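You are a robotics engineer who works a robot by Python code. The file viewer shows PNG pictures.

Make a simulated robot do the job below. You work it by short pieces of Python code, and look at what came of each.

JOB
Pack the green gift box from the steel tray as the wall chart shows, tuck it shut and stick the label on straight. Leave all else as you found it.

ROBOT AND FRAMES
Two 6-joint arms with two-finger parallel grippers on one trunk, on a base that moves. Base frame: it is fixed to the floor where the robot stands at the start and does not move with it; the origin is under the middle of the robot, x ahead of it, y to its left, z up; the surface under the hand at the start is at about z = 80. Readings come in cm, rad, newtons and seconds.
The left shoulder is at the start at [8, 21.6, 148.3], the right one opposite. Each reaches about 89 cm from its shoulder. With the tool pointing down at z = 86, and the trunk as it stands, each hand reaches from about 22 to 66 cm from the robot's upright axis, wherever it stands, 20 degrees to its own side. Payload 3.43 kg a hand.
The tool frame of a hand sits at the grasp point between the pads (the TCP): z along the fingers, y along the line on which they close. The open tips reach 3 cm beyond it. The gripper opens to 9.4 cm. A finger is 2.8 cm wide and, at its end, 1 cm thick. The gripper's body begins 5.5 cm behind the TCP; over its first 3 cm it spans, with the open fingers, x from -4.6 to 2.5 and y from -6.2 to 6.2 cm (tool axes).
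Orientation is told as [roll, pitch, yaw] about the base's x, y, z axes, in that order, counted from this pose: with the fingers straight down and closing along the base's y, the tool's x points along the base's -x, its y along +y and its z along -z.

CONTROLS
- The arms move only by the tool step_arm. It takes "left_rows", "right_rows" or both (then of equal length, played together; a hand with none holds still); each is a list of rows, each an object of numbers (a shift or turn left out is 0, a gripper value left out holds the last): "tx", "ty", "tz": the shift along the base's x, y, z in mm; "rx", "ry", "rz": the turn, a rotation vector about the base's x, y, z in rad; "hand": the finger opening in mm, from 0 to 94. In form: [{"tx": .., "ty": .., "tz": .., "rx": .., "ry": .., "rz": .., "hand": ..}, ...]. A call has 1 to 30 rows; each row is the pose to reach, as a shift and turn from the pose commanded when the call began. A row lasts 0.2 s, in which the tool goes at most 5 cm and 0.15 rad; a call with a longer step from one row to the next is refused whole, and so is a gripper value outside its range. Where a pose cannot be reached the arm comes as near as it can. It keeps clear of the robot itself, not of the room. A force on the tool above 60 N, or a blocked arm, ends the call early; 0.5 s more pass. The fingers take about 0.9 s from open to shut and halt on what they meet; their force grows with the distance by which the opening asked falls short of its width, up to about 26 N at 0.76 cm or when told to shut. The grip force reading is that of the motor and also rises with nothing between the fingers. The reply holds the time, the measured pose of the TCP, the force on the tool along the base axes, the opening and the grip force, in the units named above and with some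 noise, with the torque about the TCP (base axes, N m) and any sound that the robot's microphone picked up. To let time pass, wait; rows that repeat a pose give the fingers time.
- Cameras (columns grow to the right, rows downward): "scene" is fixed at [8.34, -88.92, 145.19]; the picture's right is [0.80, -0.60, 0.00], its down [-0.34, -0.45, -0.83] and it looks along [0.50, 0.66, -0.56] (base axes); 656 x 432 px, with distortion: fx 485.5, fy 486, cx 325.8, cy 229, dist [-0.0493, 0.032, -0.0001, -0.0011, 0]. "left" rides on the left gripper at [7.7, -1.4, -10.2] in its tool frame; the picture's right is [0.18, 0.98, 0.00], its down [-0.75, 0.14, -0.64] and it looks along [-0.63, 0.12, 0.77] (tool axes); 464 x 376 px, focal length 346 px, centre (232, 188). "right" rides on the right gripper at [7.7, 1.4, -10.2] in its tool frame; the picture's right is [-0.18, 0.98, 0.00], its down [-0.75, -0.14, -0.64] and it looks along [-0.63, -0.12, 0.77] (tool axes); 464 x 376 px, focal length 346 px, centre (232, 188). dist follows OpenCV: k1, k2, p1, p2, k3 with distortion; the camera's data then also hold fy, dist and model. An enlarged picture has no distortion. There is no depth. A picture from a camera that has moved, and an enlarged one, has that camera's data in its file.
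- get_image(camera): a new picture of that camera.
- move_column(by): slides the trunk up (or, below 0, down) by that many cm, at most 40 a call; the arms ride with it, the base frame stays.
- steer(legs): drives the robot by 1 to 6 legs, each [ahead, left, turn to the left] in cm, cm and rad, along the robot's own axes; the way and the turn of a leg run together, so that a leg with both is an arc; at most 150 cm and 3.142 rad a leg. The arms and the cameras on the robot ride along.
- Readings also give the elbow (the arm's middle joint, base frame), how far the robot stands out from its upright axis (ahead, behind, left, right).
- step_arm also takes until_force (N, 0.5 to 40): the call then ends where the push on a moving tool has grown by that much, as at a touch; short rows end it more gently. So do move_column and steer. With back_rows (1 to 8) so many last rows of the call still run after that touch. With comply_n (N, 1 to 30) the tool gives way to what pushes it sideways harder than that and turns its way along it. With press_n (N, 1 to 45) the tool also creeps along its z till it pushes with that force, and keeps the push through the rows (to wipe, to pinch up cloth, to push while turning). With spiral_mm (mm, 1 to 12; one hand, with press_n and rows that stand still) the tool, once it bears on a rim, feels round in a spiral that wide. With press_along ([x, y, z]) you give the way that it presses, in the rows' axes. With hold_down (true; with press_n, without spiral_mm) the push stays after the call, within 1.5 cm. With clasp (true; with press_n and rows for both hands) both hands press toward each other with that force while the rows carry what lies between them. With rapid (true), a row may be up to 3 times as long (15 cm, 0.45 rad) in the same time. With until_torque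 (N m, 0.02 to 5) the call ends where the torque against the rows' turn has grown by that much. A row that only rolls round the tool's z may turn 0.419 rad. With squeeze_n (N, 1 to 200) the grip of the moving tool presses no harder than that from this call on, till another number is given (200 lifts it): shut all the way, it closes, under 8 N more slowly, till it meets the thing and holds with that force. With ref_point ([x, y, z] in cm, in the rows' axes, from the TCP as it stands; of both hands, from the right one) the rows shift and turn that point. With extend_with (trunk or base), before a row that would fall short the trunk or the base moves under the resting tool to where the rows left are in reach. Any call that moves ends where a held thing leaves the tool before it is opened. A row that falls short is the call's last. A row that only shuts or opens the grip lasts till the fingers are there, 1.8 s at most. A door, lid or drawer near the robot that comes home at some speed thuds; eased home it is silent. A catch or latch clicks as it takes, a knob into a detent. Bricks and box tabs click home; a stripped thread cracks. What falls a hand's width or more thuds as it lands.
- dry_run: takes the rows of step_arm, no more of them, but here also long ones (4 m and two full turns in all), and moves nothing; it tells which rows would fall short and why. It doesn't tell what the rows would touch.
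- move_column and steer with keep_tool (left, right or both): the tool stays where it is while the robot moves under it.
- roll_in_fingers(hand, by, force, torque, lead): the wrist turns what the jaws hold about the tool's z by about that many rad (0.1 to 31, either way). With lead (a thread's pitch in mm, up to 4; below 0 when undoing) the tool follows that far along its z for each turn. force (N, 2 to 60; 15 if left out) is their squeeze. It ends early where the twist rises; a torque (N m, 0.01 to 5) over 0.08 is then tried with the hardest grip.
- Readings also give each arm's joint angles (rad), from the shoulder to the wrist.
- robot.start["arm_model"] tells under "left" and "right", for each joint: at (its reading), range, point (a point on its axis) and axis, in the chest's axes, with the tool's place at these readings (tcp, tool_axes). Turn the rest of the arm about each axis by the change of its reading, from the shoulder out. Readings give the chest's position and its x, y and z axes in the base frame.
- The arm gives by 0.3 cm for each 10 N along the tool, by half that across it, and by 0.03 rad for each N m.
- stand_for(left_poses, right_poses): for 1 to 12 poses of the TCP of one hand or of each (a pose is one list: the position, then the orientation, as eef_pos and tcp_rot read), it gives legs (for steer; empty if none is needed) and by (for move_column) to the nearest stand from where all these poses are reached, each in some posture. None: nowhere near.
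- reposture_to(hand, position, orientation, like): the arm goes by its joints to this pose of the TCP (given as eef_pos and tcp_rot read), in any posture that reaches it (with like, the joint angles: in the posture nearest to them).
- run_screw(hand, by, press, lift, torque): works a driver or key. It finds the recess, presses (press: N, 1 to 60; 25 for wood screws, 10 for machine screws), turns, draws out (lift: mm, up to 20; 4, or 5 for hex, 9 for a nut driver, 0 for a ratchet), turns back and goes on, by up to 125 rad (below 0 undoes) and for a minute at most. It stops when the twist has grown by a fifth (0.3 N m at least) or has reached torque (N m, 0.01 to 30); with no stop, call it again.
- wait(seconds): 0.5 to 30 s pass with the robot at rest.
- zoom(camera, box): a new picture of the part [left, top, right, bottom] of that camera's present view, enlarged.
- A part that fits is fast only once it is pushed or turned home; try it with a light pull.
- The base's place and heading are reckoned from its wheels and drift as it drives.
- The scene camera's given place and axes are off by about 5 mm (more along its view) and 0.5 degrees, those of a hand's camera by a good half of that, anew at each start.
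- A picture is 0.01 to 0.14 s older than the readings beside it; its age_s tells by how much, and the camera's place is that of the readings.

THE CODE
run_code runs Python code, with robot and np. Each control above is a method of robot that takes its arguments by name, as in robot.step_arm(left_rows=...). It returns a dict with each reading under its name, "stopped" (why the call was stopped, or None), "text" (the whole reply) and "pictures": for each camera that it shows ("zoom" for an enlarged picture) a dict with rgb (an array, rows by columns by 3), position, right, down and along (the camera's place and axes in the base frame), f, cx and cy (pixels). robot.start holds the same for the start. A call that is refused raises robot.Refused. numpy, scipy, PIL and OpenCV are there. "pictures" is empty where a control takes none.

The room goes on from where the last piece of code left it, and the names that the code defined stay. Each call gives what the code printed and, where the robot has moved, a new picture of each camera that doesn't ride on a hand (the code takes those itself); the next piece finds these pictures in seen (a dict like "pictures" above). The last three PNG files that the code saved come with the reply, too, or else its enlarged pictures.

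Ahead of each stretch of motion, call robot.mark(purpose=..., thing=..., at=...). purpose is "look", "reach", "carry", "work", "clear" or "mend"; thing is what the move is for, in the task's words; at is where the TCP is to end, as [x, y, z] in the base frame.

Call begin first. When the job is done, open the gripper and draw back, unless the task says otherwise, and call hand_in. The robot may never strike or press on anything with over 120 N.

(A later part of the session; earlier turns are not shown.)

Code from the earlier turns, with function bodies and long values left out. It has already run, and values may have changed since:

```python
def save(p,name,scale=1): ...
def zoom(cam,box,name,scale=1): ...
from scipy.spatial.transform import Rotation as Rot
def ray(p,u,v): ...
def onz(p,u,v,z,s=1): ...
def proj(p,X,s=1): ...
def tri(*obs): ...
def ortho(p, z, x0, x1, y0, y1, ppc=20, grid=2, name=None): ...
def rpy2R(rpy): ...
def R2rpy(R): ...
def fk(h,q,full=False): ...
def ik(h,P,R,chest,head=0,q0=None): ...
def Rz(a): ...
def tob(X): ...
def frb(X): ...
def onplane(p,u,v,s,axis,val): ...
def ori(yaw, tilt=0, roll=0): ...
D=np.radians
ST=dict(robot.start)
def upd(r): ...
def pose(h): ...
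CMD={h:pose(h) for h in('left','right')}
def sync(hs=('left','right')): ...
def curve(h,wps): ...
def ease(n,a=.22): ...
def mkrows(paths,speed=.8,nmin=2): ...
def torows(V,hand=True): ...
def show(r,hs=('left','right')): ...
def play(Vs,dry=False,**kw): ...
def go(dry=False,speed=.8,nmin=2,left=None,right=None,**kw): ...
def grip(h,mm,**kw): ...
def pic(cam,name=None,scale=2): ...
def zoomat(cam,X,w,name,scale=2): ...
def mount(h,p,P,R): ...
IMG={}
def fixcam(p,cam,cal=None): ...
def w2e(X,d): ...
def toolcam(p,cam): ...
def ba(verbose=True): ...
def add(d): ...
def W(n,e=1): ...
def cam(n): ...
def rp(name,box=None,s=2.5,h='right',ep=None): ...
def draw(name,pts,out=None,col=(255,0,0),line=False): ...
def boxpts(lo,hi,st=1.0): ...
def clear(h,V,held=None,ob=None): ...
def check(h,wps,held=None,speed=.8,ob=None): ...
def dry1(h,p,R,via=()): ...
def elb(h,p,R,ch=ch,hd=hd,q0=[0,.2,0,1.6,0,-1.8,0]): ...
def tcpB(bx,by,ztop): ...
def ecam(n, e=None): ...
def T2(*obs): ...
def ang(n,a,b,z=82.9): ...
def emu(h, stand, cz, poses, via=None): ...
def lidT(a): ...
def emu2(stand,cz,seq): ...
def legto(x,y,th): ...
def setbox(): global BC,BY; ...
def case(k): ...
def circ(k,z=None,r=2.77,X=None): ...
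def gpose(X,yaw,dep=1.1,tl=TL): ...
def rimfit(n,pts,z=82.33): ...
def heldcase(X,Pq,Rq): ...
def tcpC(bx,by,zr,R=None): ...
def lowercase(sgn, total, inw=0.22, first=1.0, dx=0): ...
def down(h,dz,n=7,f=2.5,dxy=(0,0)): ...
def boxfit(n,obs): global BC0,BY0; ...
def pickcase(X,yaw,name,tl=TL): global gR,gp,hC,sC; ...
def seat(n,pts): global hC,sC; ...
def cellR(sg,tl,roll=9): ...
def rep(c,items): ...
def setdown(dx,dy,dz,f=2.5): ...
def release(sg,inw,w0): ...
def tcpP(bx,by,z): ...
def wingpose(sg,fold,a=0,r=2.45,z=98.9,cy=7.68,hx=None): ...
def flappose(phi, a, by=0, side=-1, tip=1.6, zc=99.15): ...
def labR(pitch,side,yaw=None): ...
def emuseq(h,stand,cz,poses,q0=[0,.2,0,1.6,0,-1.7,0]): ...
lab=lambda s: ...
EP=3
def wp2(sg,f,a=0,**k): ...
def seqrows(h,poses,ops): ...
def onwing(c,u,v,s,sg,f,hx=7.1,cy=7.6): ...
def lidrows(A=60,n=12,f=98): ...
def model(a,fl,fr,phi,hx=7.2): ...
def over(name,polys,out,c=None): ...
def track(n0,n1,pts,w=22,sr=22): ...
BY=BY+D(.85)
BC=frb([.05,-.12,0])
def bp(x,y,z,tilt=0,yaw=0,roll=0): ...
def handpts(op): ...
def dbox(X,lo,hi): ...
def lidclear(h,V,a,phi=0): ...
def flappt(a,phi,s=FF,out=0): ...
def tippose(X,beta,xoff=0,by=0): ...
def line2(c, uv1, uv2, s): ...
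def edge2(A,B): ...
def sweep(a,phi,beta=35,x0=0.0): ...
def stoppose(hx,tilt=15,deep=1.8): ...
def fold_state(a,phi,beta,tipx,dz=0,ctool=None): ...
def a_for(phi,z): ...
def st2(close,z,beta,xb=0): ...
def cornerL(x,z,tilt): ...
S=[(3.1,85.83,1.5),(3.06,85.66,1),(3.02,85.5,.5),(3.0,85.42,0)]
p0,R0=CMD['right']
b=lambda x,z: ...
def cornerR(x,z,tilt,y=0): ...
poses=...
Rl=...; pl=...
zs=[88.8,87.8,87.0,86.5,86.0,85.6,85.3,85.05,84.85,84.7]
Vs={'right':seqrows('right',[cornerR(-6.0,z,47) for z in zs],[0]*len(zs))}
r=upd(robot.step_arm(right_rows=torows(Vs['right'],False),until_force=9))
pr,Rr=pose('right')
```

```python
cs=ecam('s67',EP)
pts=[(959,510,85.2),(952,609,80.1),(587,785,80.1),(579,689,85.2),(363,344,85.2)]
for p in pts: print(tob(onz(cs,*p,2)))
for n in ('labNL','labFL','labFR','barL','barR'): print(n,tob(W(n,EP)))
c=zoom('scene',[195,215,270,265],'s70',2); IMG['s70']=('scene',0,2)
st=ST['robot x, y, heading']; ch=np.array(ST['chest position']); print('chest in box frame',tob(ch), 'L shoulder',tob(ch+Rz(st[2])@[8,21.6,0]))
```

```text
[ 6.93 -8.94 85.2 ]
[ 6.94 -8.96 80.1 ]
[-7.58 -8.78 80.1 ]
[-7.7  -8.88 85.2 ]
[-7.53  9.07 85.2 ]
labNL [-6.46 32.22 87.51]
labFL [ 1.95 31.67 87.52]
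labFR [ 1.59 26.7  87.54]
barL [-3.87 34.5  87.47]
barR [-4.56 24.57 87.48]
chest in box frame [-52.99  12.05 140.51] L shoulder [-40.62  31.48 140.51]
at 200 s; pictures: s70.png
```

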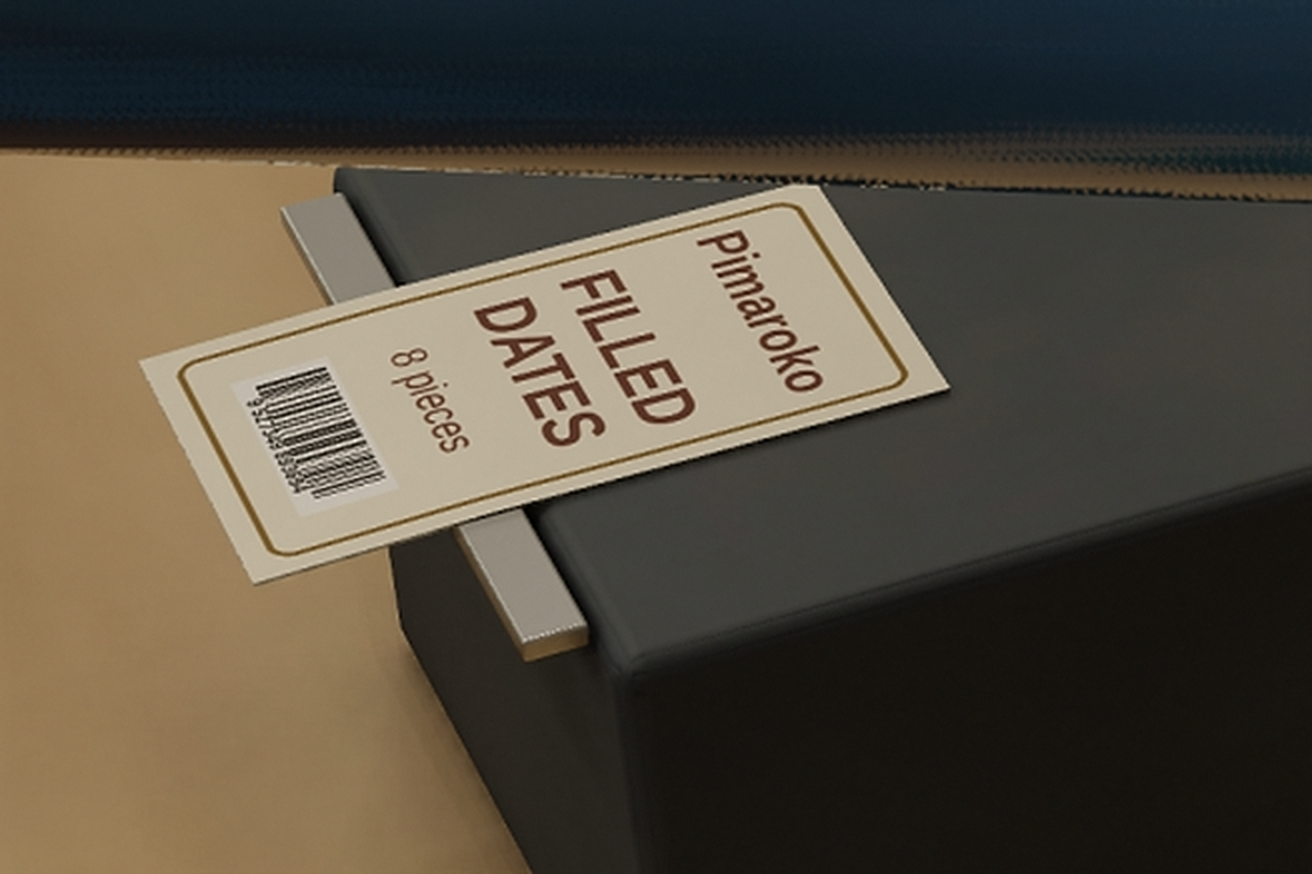

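```python
cs=ecam('s70',EP)
L={k:tob(onz(cs,*uv,87.52,2)) for k,uv in dict(NL=(139,361),NR=(254,584),FR=(950,388),FL=(817,181)).items()}
for k in L: print(k,L[k])
print('yaw',np.degrees(np.arctan2(*(L['FR']-L['NR'])[[1,0]])),np.degrees(np.arctan2(*(L['FL']-L['NL'])[[1,0]])),'bar',tob(onz(cs,281,208,87.47,2)),tob(onz(cs,523,642,87.47,2)))
LN=np.array([-6.63,29.72,87.5]); LY=D(-3.9)
def labpose(d,pitch=0,dz=0,side=1):
    # d: how far the fingertips reach over the label's near edge
    R=labR(D(pitch),side,BY+LY); tip=frb(LN+Rz(LY)@np.array([d,0,dz])); return tip-3*R[:,2],R
st=ST['robot x, y, heading']; ch=np.array(ST['chest position'])
qa,e,m=ik('left',*bp(1,7,95.5,5),ch,st[2],ST['left_joint angles']); print('start',qa.round(2),e)
for side in (1,-1):
    for d in (-3,2):
        qb,e,m=ik('left',*labpose(d,0,0,side),ch,st[2],[.1,-.4,0,1.3,0,.8,-1.5*side]); el=fk('left',qb,True)[2][3]; print(side,d,qb.round(2),round(e,2),round(m,2),'elbow',el.round(0))
qb,e,m=ik('left',*labpose(-3.5,8,1),ch,st[2],[.1,-.4,0,1.3,0,.8,-1.5])
for t in np.linspace(0,1,9):
    p,R=fk('left',qa+(qb-qa)*t); P=ch+Rz(st[2])@p; RR=Rz(st[2])@R
    X=(handpts(25)@RR.T+P-BC)@Rz(BY)
    print(tob(P),'z axis',(Rz(-BY)@RR[:,2]).round(2),'disp %.1f box %.1f'%(dbox(X,[-6.8,22,80],[8,36,87.6]).min(),dbox(X,[-7.6,-8.9,80],[7,8.9,85.2]).min()))
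```

```text
NL [-6.46 32.16 87.52]
NR [-6.81 27.18 87.52]
FR [ 1.6  26.74 87.52]
FL [ 1.97 31.66 87.52]
yaw -2.992076592992651 -3.4013270376052067 bar [-3.87 34.51 87.47] [-4.54 24.63 87.47]
start [-0.34  0.35  0.    1.6  -0.05 -1.87  0.53] 4.367634212311047e-11
1 -3 [ 0.22 -0.58  0.    1.56 -0.14  0.59  1.69] 0.0 0.57 elbow [ -8.  18. -32.]
1 2 [ 0.19 -0.47  0.    1.52 -0.09  0.52  1.65] 0.0 0.68 elbow [ -5.  19. -34.]
-1 -3 [ 0.22 -0.58  0.    1.56 -0.14  0.59 -1.46] 0.0 0.57 elbow [ -8.  18. -32.]
-1 2 [ 0.19 -0.47  0.    1.52 -0.09  0.52 -1.49] 0.0 0.68 elbow [ -5.  19. -34.]
[ 1.   7.  95.5] z axis [ 0.09 -0.   -1.  ] disp 13.6 box 7.2
[ 2.76 10.5  91.03] z axis [ 0.25 -0.05 -0.97] disp 9.0 box 2.7
[ 3.57 14.29 87.63] z axis [ 0.41 -0.08 -0.91] disp 4.4 box 2.5
[ 3.33 18.13 85.33] z axis [ 0.56 -0.09 -0.83] disp 0.1 box 5.0
[ 2.   21.76 84.1 ] z axis [ 0.69 -0.09 -0.72] disp 0.0 box 5.3
[-0.4  24.94 83.91] z axis [ 0.8  -0.08 -0.59] disp 0.0 box 7.6
[-3.8  27.49 84.7 ] z axis [ 0.89 -0.08 -0.45] disp 0.0 box 10.9
[-8.07 29.25 86.39] z axis [ 0.95 -0.07 -0.3 ] disp 0.0 box 15.1
[-13.09  30.16  88.92] z axis [ 0.99 -0.07 -0.14] disp 3.4 box 19.5
at 200 s; pictures: none, as the robot has not moved
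```

```python
LN=np.array([-6.63,29.69,87.5]); LY=D(-3.7)
def placepose(pitch,ztip,side=1,xc=-.3,yc=0,d=2.0,yaw=0):
    R=labR(D(pitch),side,BY+D(yaw)); tip=frb([xc-4.2+d,yc,ztip]); return tip-3*R[:,2],R
for side in (1,-1):
    q=[.2,-.5,0,1.5,-.1,.5,1.6*side]
    for P in (labpose(2,0,0,side),labpose(1,4,4,side),(frb([-7,15,91]),labR(D(8),side)),placepose(14,86.6,side),placepose(14,87.5,side,xc=-5)):
        q,e,m=ik('left',*P,ch,st[2],q); print(side,q.round(2),round(e,2),round(m,2),'elbow',fk('left',q,True)[2][3].round(0))
side=1
mid=labpose(-3.0,46,6.0,side); print(tob(mid[0]))
qa,e,m=ik('left',*mid,ch,st[2],[.1,-.3,0,1.7,0,-.6,1.5]); print('mid',qa.round(2),e)
qb,e,m=ik('left',*labpose(-2.5,0,0,side),ch,st[2],[.1,-.4,0,1.3,0,.8,1.5])
for t in np.linspace(0,1,7):
    p,R=fk('left',qa+(qb-qa)*t); P=ch+Rz(st[2])@p; RR=Rz(st[2])@R
    X=(handpts(25)@RR.T+P-BC)@Rz(BY)
    print(tob(P),'z axis',(Rz(-BY)@RR[:,2]).round(2),'disp %.1f table %.1f'%(dbox(X,[-6.8,22,80],[8,36,87.6]).min(),dbox(X,[-11,-50,70],[50,50,80.1]).min()))
```

```text
1 [ 0.18 -0.47  0.    1.52 -0.07  0.52  1.63] 0.0 0.68 elbow [ -5.  19. -34.]
1 [ 0.18 -0.58  0.    1.78 -0.12  0.3   1.69] 0.0 0.58 elbow [ -8.  19. -32.]
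1 [-0.68 -0.34  0.    1.67  1.55  0.88  0.2 ] 0.0 0.81 elbow [  1.  27. -35.]
1 [-0.9   0.05  0.    1.25  1.7   1.08  0.19] 0.0 0.93 elbow [ 11.  17. -36.]
1 [-1.03 -0.01  0.    1.35  1.75  1.2   0.16] 0.0 0.8 elbow [ 10.  19. -36.]
-1 [ 0.18 -0.47  0.    1.52 -0.07  0.52 -1.51] 0.0 0.68 elbow [ -5.  19. -34.]
-1 [ 0.18 -0.58  0.    1.78 -0.12  0.3  -1.46] 0.0 0.58 elbow [ -8.  19. -32.]
-1 [-0.68 -0.34  0.    1.67  1.55  0.88 -2.94] 0.0 0.06 elbow [  1.  27. -35.]
-1 [-0.9   0.05  0.    1.25  1.7   1.08 -2.96] 0.0 0.05 elbow [ 11.  17. -36.]
-1 [-1.03 -0.01  0.    1.35  1.75  1.2  -2.98] 0.0 0.02 elbow [ 10.  19. -36.]
[-11.7   30.02  95.66]
mid [ 0.18 -0.59  0.    2.34  0.02 -0.98  1.54] 2.2652174427830274e-14
[-11.7   30.02  95.66] z axis [ 0.69 -0.04 -0.72] disp 6.1 table 11.8
[-9.72 30.43 93.58] z axis [ 0.78 -0.03 -0.62] disp 3.0 table 9.8
[-8.55 30.73 91.77] z axis [ 0.86 -0.02 -0.51] disp 0.8 table 8.2
[-8.2  30.85 90.25] z axis [ 0.92 -0.01 -0.39] disp 0.0 table 6.9
[-8.69 30.78 89.02] z axis [ 0.96 -0.02 -0.26] disp 0.0 table 5.9
[-10.    30.5   88.11] z axis [ 0.99 -0.04 -0.13] disp 0.3 table 5.1
[-12.12  30.04  87.5 ] z axis [ 1.   -0.06  0.  ] disp 2.2 table 4.6
at 200 s; pictures: none, as the robot has not moved
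```

```python
mid=labpose(-3.6,28,3.2,1); pre=labpose(-2.3,0,0,1); print(tob(mid[0]),tob(pre[0]))
qa,e,m=ik('left',*mid,ch,st[2],[.1,-.5,0,2,0,-.4,1.5]); print('mid',qa.round(2),e,fk('left',qa,True)[2][3].round(0))
qb,e,m=ik('left',*pre,ch,st[2],[.1,-.4,0,1.3,0,.8,1.5]); print('pre',qb.round(2))
for t in np.linspace(0,1,7):
    p,R=fk('left',qa+(qb-qa)*t); P=ch+Rz(st[2])@p; RR=Rz(st[2])@R
    X=(handpts(25)@RR.T+P-BC)@Rz(BY)
    print(tob(P),'disp %.1f table %.1f'%(dbox(X,[-6.8,22,80],[8,36,87.6]).min(),dbox(X,[-11,-50,70],[50,50,80.1]).min()),end=' | ')
print()
def LR(tilt,roll,az=0): return Rz(BY+D(az))@Rot.from_euler('y',-D(tilt)).as_matrix()@ori(D(roll))
wL=[(frb([4.0,1,92.5]),LR(3,3),5),(frb([0,12,96.5]),LR(18,28,-12),18),(frb([-7,24,96.5]),LR(38,62,-10),24),(frb([-11.5,29.3,94.5]),LR(53,84,-5),24),(*mid,24)]
wR=[(*cornerR(-6.3,87,46),0),(*cornerR(-8,91,42,-5),0),(*cornerR(-9,92,40,-8),0)]
VL=mkrows({'left':wL},.8)['left']; VR=mkrows({'right':wR},.5)['right']; VR=np.vstack([VR,np.repeat(VR[-1:],len(VL)-len(VR),0)])
q=np.array(ST['left_joint angles'])
for v in VL:
    p=CMD['left'][0]+v[:3]; R=Rot.from_rotvec(v[3:6]).as_matrix()@CMD['left'][1]; q,e,m=ik('left',p,R,ch,st[2],q)
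    X=(handpts(v[6])@R.T+p-BC)@Rz(BY); print(tob(p),q.round(2),round(e,1),'disp %.1f box %.1f'%(dbox(X,[-6.8,22,80],[8,36,87.6]).min(),dbox(X,[-7.6,-8.9,80],[7,8.9,85.2]).min()))
r=play({'left':VL,'right':VR},dry=True)
```

```text
[-12.87  30.09  92.11] [-11.92  30.03  87.5 ]
mid [ 0.19 -0.71  0.    2.12  0.12 -0.32  1.43] 1.7121621050084535e-14 [-13.  18. -30.]
pre [ 0.2  -0.57  0.    1.56 -0.1   0.58  1.65]
[-12.87  30.09  92.11] disp 4.4 table 8.6 | [-12.06  30.61  91.01] disp 3.1 table 7.6 | [-11.52  30.92  90.06] disp 2.3 table 6.9 | [-11.23  31.02  89.25] disp 1.8 table 6.2 | [-11.2   30.89  88.56] disp 1.6 table 5.6 | [-11.43  30.56  87.98] disp 1.7 table 5.0 | [-11.92  30.03  87.5 ] disp 2.0 table 4.5 | 
[ 4.33  0.11 89.83] [-0.4   0.57  0.    1.06 -0.01 -1.62  0.63] 0.0 disp 18.2 box 1.6
[ 4.12  0.67 91.85] [-0.4   0.54  0.    1.18 -0.02 -1.69  0.65] 0.0 disp 18.7 box 3.6
[ 3.64  2.02 93.46] [-0.39  0.48  0.    1.33 -0.05 -1.74  0.68] 0.0 disp 18.4 box 5.1
[ 2.5   5.34 95.07] [-0.36  0.36  0.    1.56 -0.07 -1.77  0.7 ] 0.0 disp 15.7 box 6.6
[ 0.91  9.78 96.26] [-0.31  0.22  0.    1.79 -0.08 -1.76  0.72] 0.0 disp 11.9 box 7.8
[-0.46 12.99 96.5 ] [-0.26  0.11  0.    1.93 -0.08 -1.71  0.76] 0.0 disp 9.3 box 8.5
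[-1.71 15.5  96.5 ] [-0.22  0.01  0.    2.03 -0.08 -1.64  0.82] 0.0 disp 7.5 box 9.4
[-2.95 17.76 96.5 ] [-0.17 -0.08  0.    2.11 -0.07 -1.57  0.89] 0.0 disp 6.2 box 10.7
[-4.16 19.8  96.5 ] [-0.13 -0.16  0.    2.17 -0.07 -1.49  0.96] 0.0 disp 5.3 box 12.1
[-5.35 21.64 96.5 ] [-0.09 -0.24  0.    2.22 -0.06 -1.4   1.04] 0.0 disp 5.0 box 13.6
[-6.5  23.31 96.5 ] [-0.05 -0.32  0.    2.26 -0.05 -1.3   1.12] 0.0 disp 4.9 box 15.1
[-7.63 24.86 96.45] [-0.01 -0.4   0.    2.29 -0.04 -1.2   1.19] 0.0 disp 5.0 box 16.6
[-8.75 26.35 96.17] [ 0.04 -0.48  0.    2.3  -0.02 -1.08  1.27] 0.0 disp 5.0 box 17.9
[-9.84 27.68 95.66] [ 0.09 -0.55  0.    2.3  -0.01 -0.94  1.34] 0.0 disp 5.0 box 19.1
[-10.86  28.76  95.01] [ 0.13 -0.61  0.    2.28  0.02 -0.79  1.39] 0.0 disp 4.9 box 19.8
[-11.67  29.42  94.33] [ 0.16 -0.66  0.    2.25  0.05 -0.65  1.42] 0.0 disp 4.8 box 20.3
[-12.25  29.8   93.44] [ 0.18 -0.69  0.    2.2   0.07 -0.5   1.43] 0.0 disp 4.6 box 20.4
[-12.64  30.    92.62] [ 0.19 -0.71  0.    2.15  0.1  -0.39  1.44] 0.0 disp 4.5 box 20.4
[-12.87  30.09  92.11] [ 0.19 -0.71  0.    2.12  0.12 -0.32  1.43] 0.0 disp 4.4 box 20.4
19 rows: every row is in reach
at 200 s; pictures: scene
```

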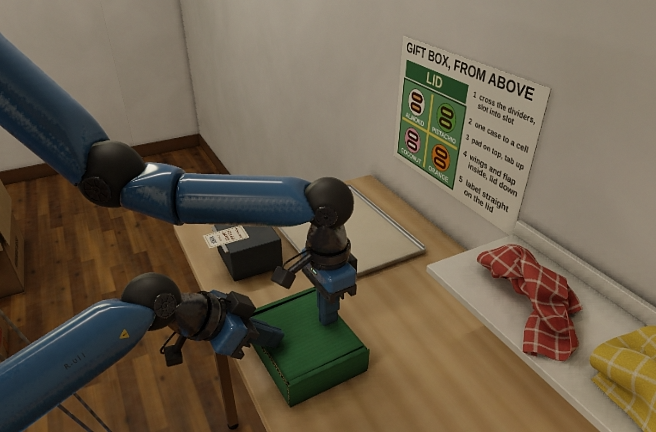

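```python
ex=[]
for t in (.2,.45,.7,.9,1):
    p,R=fk('left',qa+(qb-qa)*t); P=ch+Rz(st[2])@p; RR=Rz(st[2])@R; ex.append((P,RR))
V2=seqrows('left',ex,[24]*5)
VLf=np.vstack([VL[:-2],VL[-1:],V2]); VRf=np.vstack([VR,np.repeat(VR[-1:],len(VLf)-len(VR),0)])
Rs=Rot.from_rotvec(VLf[:,3:6]); print((Rs[1:]*Rs[:-1].inv()).magnitude().round(3))
r=play({'left':VLf,'right':VRf},dry=True)
```

```text
[0.04 0.06 0.1  0.13 0.12 0.12 0.12 0.13 0.13 0.12 0.12 0.13 0.13 0.12
 0.1  0.08 0.1  0.1  0.12 0.12 0.1  0.05]
23 rows: every row is in reach
at 200 s; pictures: scene
```

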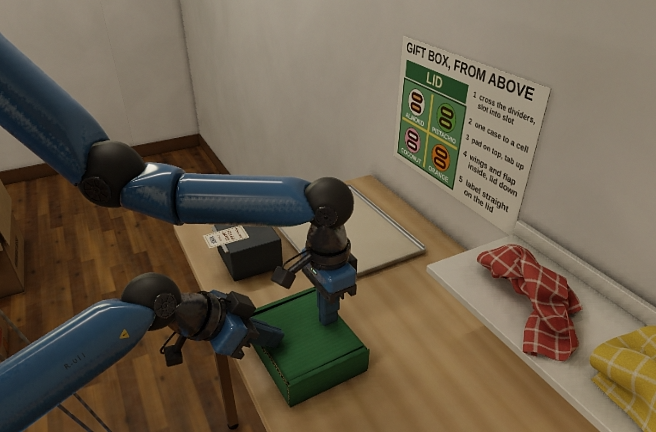

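```python
robot.mark(purpose='reach',thing='label',at=pre[0].tolist())
r=play({'left':VLf,'right':VRf}); print(ST['left_joint angles'],ST['left_elbow'])
c=zoom('scene',[120,180,390,420],'s71',2); IMG['s71']=('scene',0,2)
cl=rp('l71',h='left',s=2); cr=rp('r71',h='right',s=2)
```

```text
t 205.2 stopped: None
  left pos [33.02 -8.76 87.53] rpy [-89.8  -0.1  79.9] err [ 0.02 -0.08  0.03] F [0.6, 0.3, -0.2] T [-0.02, -0.03, 0.0] open 2.42 grip 0.0
  right pos [ 30.67 -46.61  95.24] rpy [ -0.1 -40.1  -7. ] err [0.17 0.08 0.04] F [-0.3, 0.2, -1.9] T [-0.05, 0.01, -0.04] open 0.0 grip 0.1
  chest [-9.87, -21.61, 140.5] {"left joints allow a turn about the tool's z of": [4.538, -1.396], "right joints allow a turn about the tool's z of": [2.793, -2.967], 'stops so far': 1}
[0.183, -0.569, 0.0, 1.562, -0.044, 0.578, 1.606] [-11.81, -1.22, 108.06]
at 205 s; pictures: scene, s71.png, l71.png, r71.png
```

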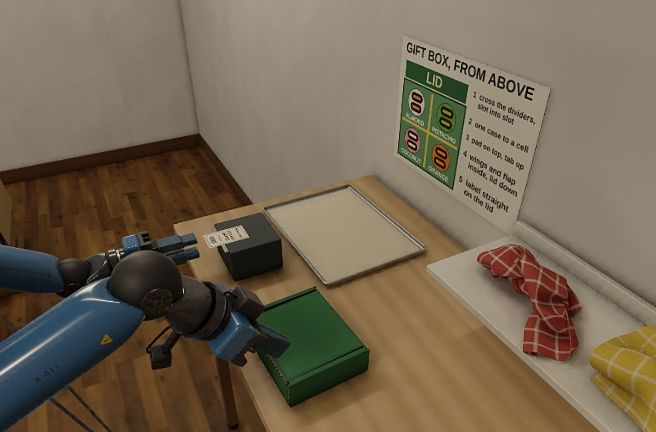

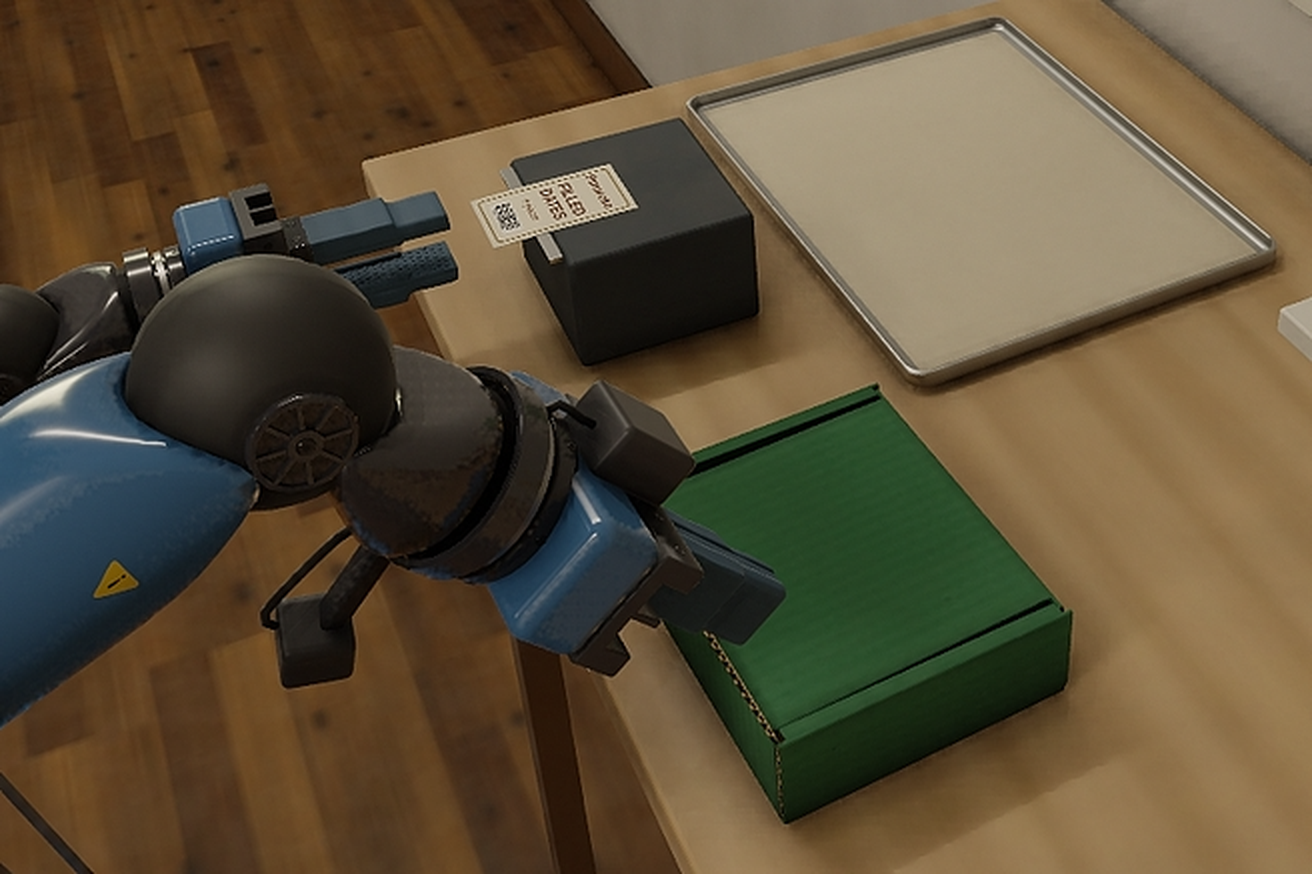

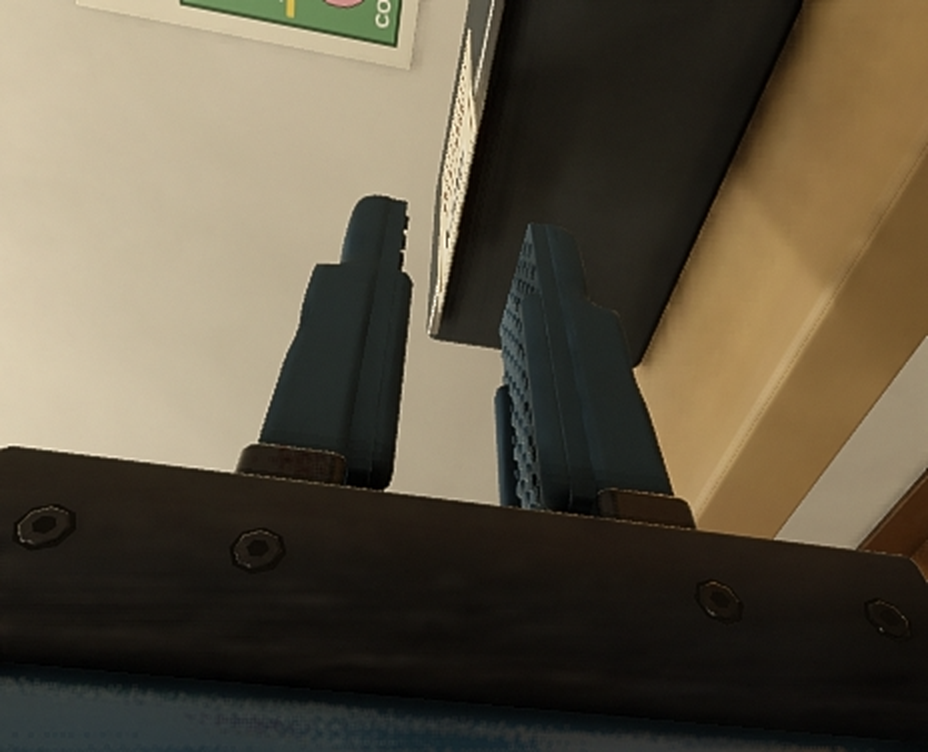

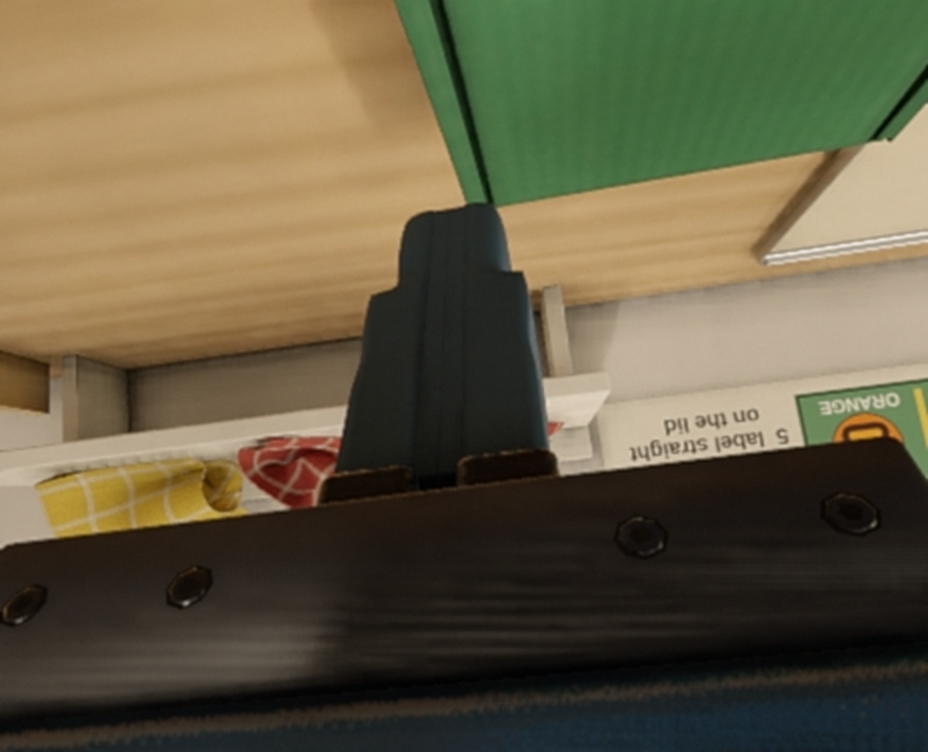

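```python
clz=rp('l71z',[180,0,290,190],s=2,h='left')
cz=zoom('scene',[175,215,265,275],'s71z',2); IMG['s71z']=('scene',0,2)
pl,Rl=pose('left')
def mk(c,X,s=2): return proj(c,np.array(X),s).round(0)
print('label NR,NL,FR in left zoom',mk(clz,[frb(L[k]) for k in('NR','NL','FR')]))
print('finger tips in left zoom',mk(clz,[pl+Rl@[x,y,3] for x in(1.4,-1.4) for y in(-1.21,1.21)]))
print('finger tips in scene zoom',mk(ecam('s71z',EP),[pl+Rl@[x,y,3] for x in(1.4,-1.4) for y in(-2.21,1.21)]))
print(tob(pl),Rz(-BY)@Rl)
```

```text
label NR,NL,FR in left zoom [[493. 220.]
 [416. 593.]
 [479.  32.]]
finger tips in left zoom [[358. 383.]
 [592. 424.]
 [323. 610.]
 [531. 642.]]
finger tips in scene zoom [[301. 358.]
 [337. 559.]
 [247. 254.]
 [283. 453.]]
[-11.89  29.96  87.53] [[-0.06 -0.    1.  ]
 [-1.    0.   -0.06]
 [-0.   -1.   -0.  ]]
at 205 s; pictures: l71z.png, s71z.png
```

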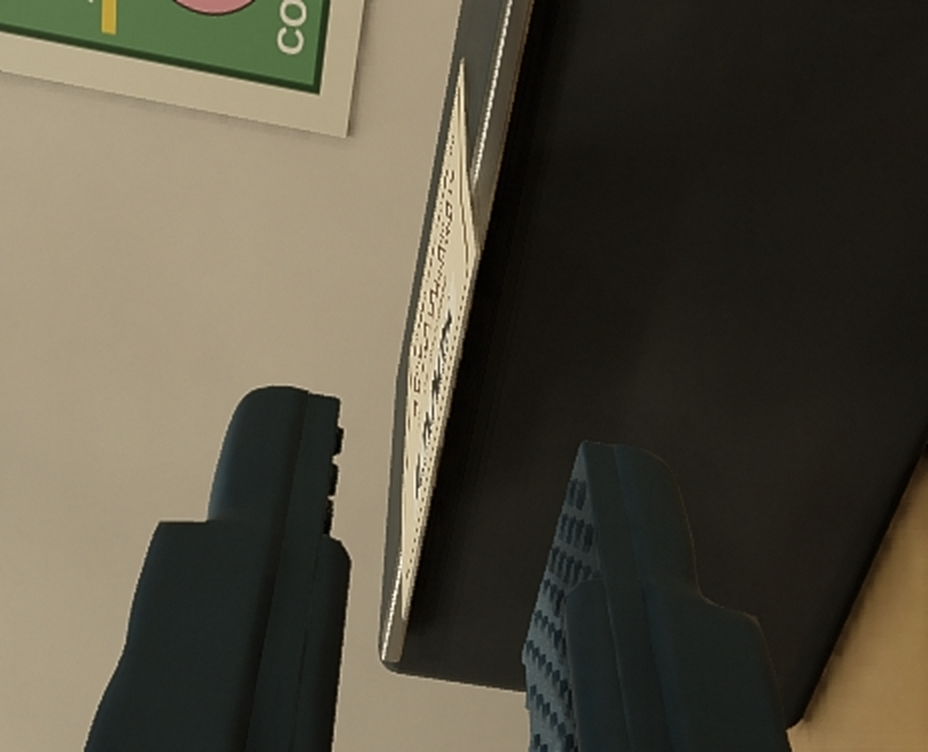

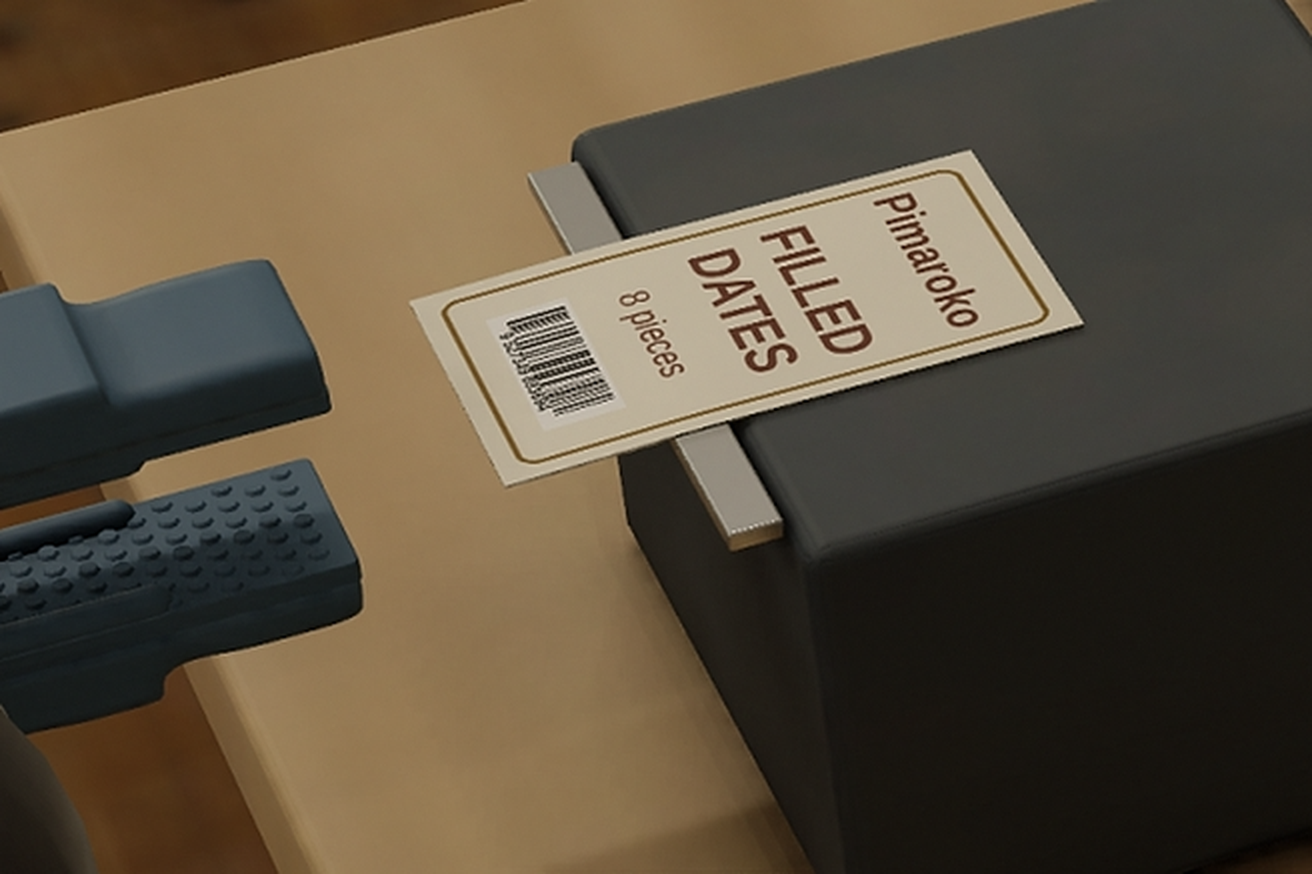

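```python
cs=ecam('s71z',EP); zt=pl[2]-1.21
f1=onz(cs,360,561,zt,2); f2=onz(cs,309,459,zt,2); fm=(f1+f2)/2
print('finger',tob(f1),tob(f2),'true mid',tob(pl+Rl@[0,1.21,3]))
for k,uv,z in (('NL',(410,301),87.52),('NR',(506,486),87.52),('FR',(1084,324),87.52),('FL',(972,150),87.52),('barL',(529,176),87.47),('barR',(727,533),87.47)):
    print(k,(Rl.T@(onz(cs,*uv,z,2)-fm)).round(2))
```

```text
finger [-8.71 28.18 86.32] [-8.55 30.87 86.32] true mid [-8.9  29.79 86.31]
NL [-2.76 -1.2   2.02]
NR [ 2.23 -1.21  1.96]
FR [ 2.21 -1.23 10.37]
FL [-2.77 -1.22 10.45]
barL [-5.18 -1.15  4.47]
barR [ 4.6  -1.17  4.34]
at 205 s; pictures: none, as the robot has not moved
```

```python
p0,R0=CMD['left']; off=pl-p0
tg=p0+R0@np.array([-.27,0,3.97])+[0,0,.02]
poses=[(p0+(tg-p0)*t,R0) for t in (.25,.6,.88,1,1)]
robot.mark(purpose='reach',thing='label',at=tg.tolist())
r=play({'left':seqrows('left',poses,[22,18,14,12,0])},squeeze_n=16)
clz=rp('l72z',[180,0,290,190],s=2,h='left')
cz=zoom('scene',[175,215,265,275],'s72z',2); IMG['s72z']=('scene',0,2)
print(tob(pose('left')[0]))
```

```text
t 206.9 stopped: None
  left pos [36.88 -9.2  87.44] rpy [-90.   -0.1  79.9] err [-0.07 -0.06 -0.08] F [-0.6, 0.9, 1.7] T [-0.05, -0.06, -0.2] open 0.04 grip 11.4
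  chest [-9.91, -21.61, 140.51] {"left joints allow a turn about the tool's z of": [4.538, -1.396], 'stops so far': 1}
[-8.   29.98 87.44]
at 207 s; pictures: scene, l72z.png, s72z.png
```

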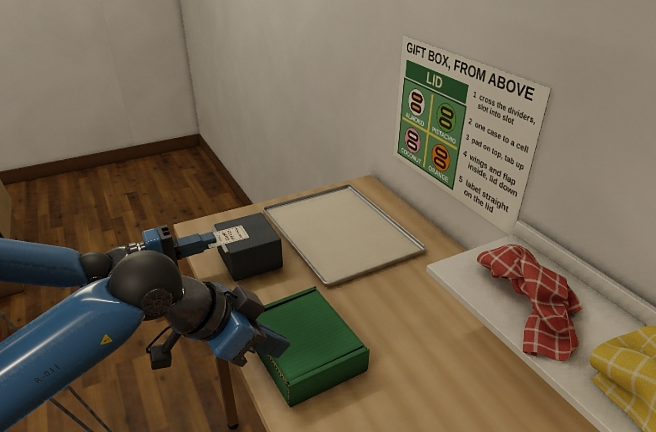

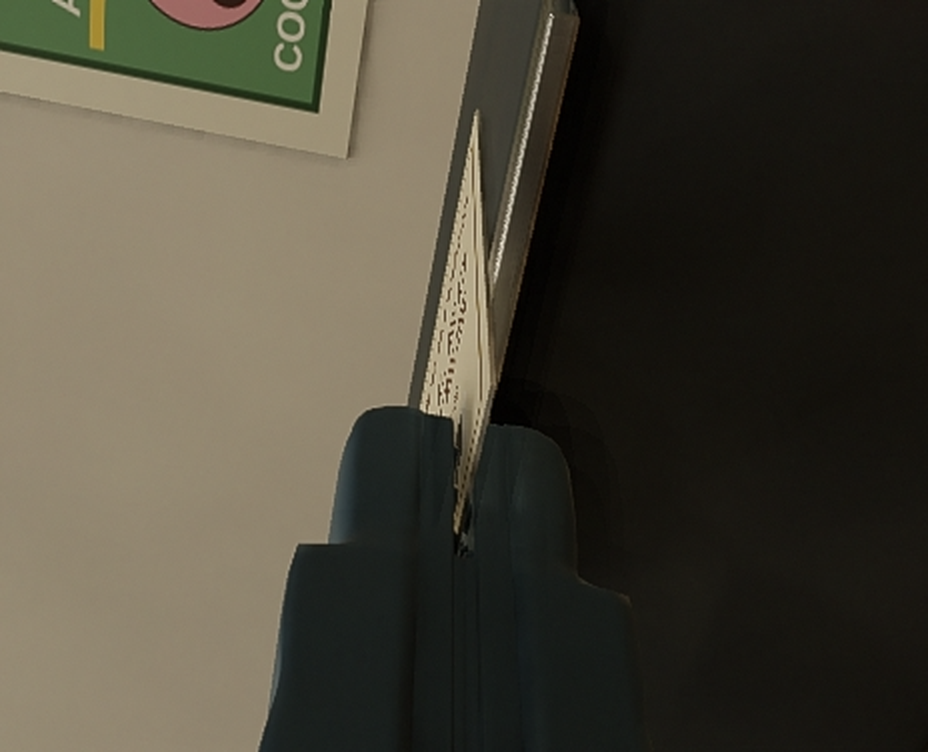

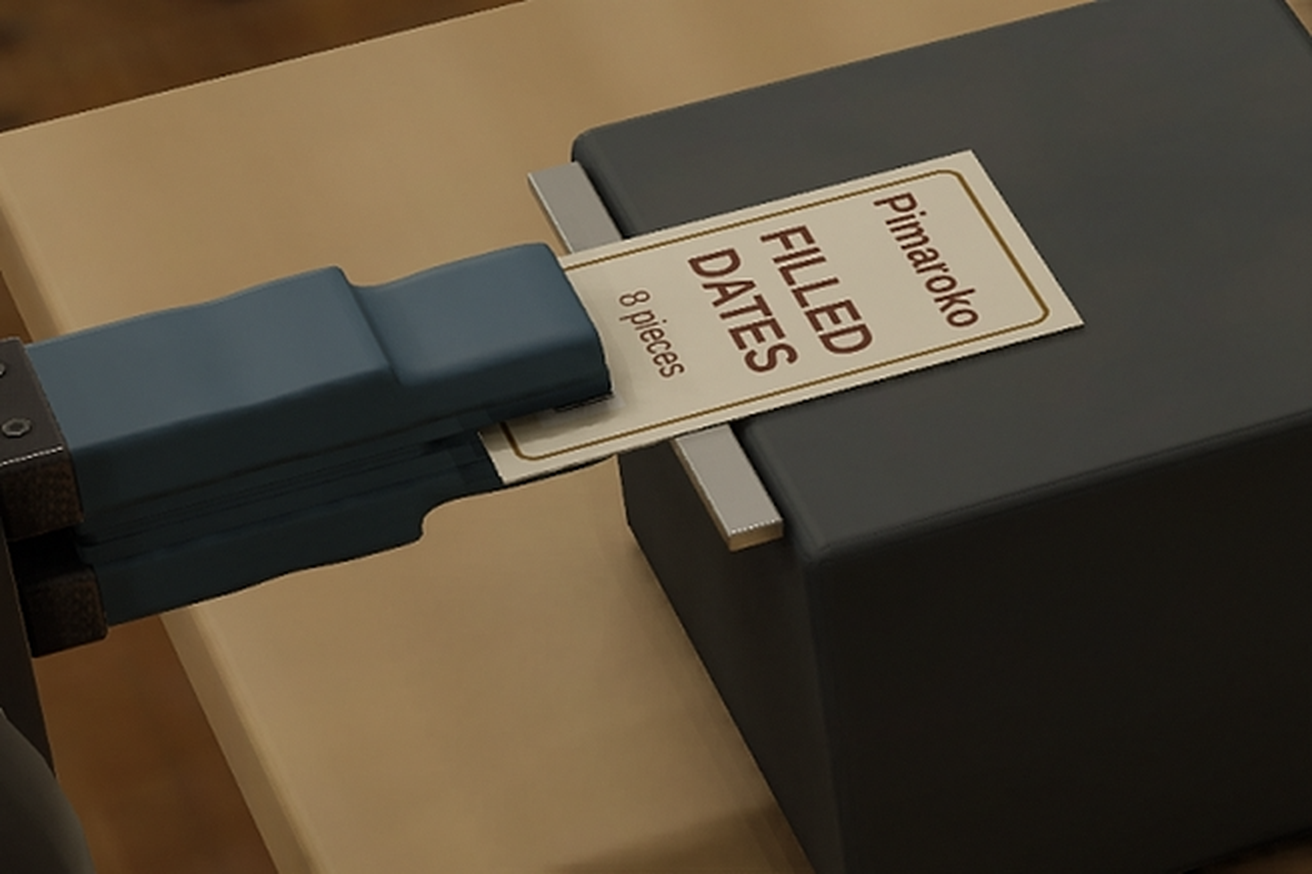

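```python
p0,R0=CMD['left']; LYb=BY+LY
def peel(dz,back,pitch):
    R=labR(D(pitch),1,LYb); tip=p0+3*R0[:,2]+Rz(LYb)@np.array([-back,0,dz]); return tip-3*R[:,2],R
poses=[peel(*s) for s in [(.3,.05,1),(.7,.15,3),(1.2,.3,5),(1.8,.5,7),(2.5,.7,8),(3.3,.9,8),(4,1,8)]]
Vs={'left':seqrows('left',poses,[0]*len(poses))}; r=play(Vs,dry=True)
if 'every row' in r['text']:
    robot.mark(purpose='work',thing='label, peeled off the dispenser',at=poses[-1][0].tolist())
    r=play(Vs,until_force=7)
    cl=rp('l73',s=2,h='left')
    cz=zoom('scene',[175,205,265,275],'s73z',2); IMG['s73z']=('scene',0,2)
    print(tob(pose('left')[0]))
```

```text
7 rows: every row is in reach
t 209.2 stopped: None
  left pos [36.03 -8.96 91.93] rpy [-82.   -0.5  79.8] err [ 0.03  0.   -0.01] F [0.1, 0.9, 0.1] T [0.0, -0.01, 0.0] open 0.04 grip 12.4
  chest [-9.88, -21.62, 140.5] {"left joints allow a turn about the tool's z of": [4.887, -1.222], 'stops so far': 1}
[-8.88 30.12 91.93]
at 209 s; pictures: scene, l73.png, s73z.png
```

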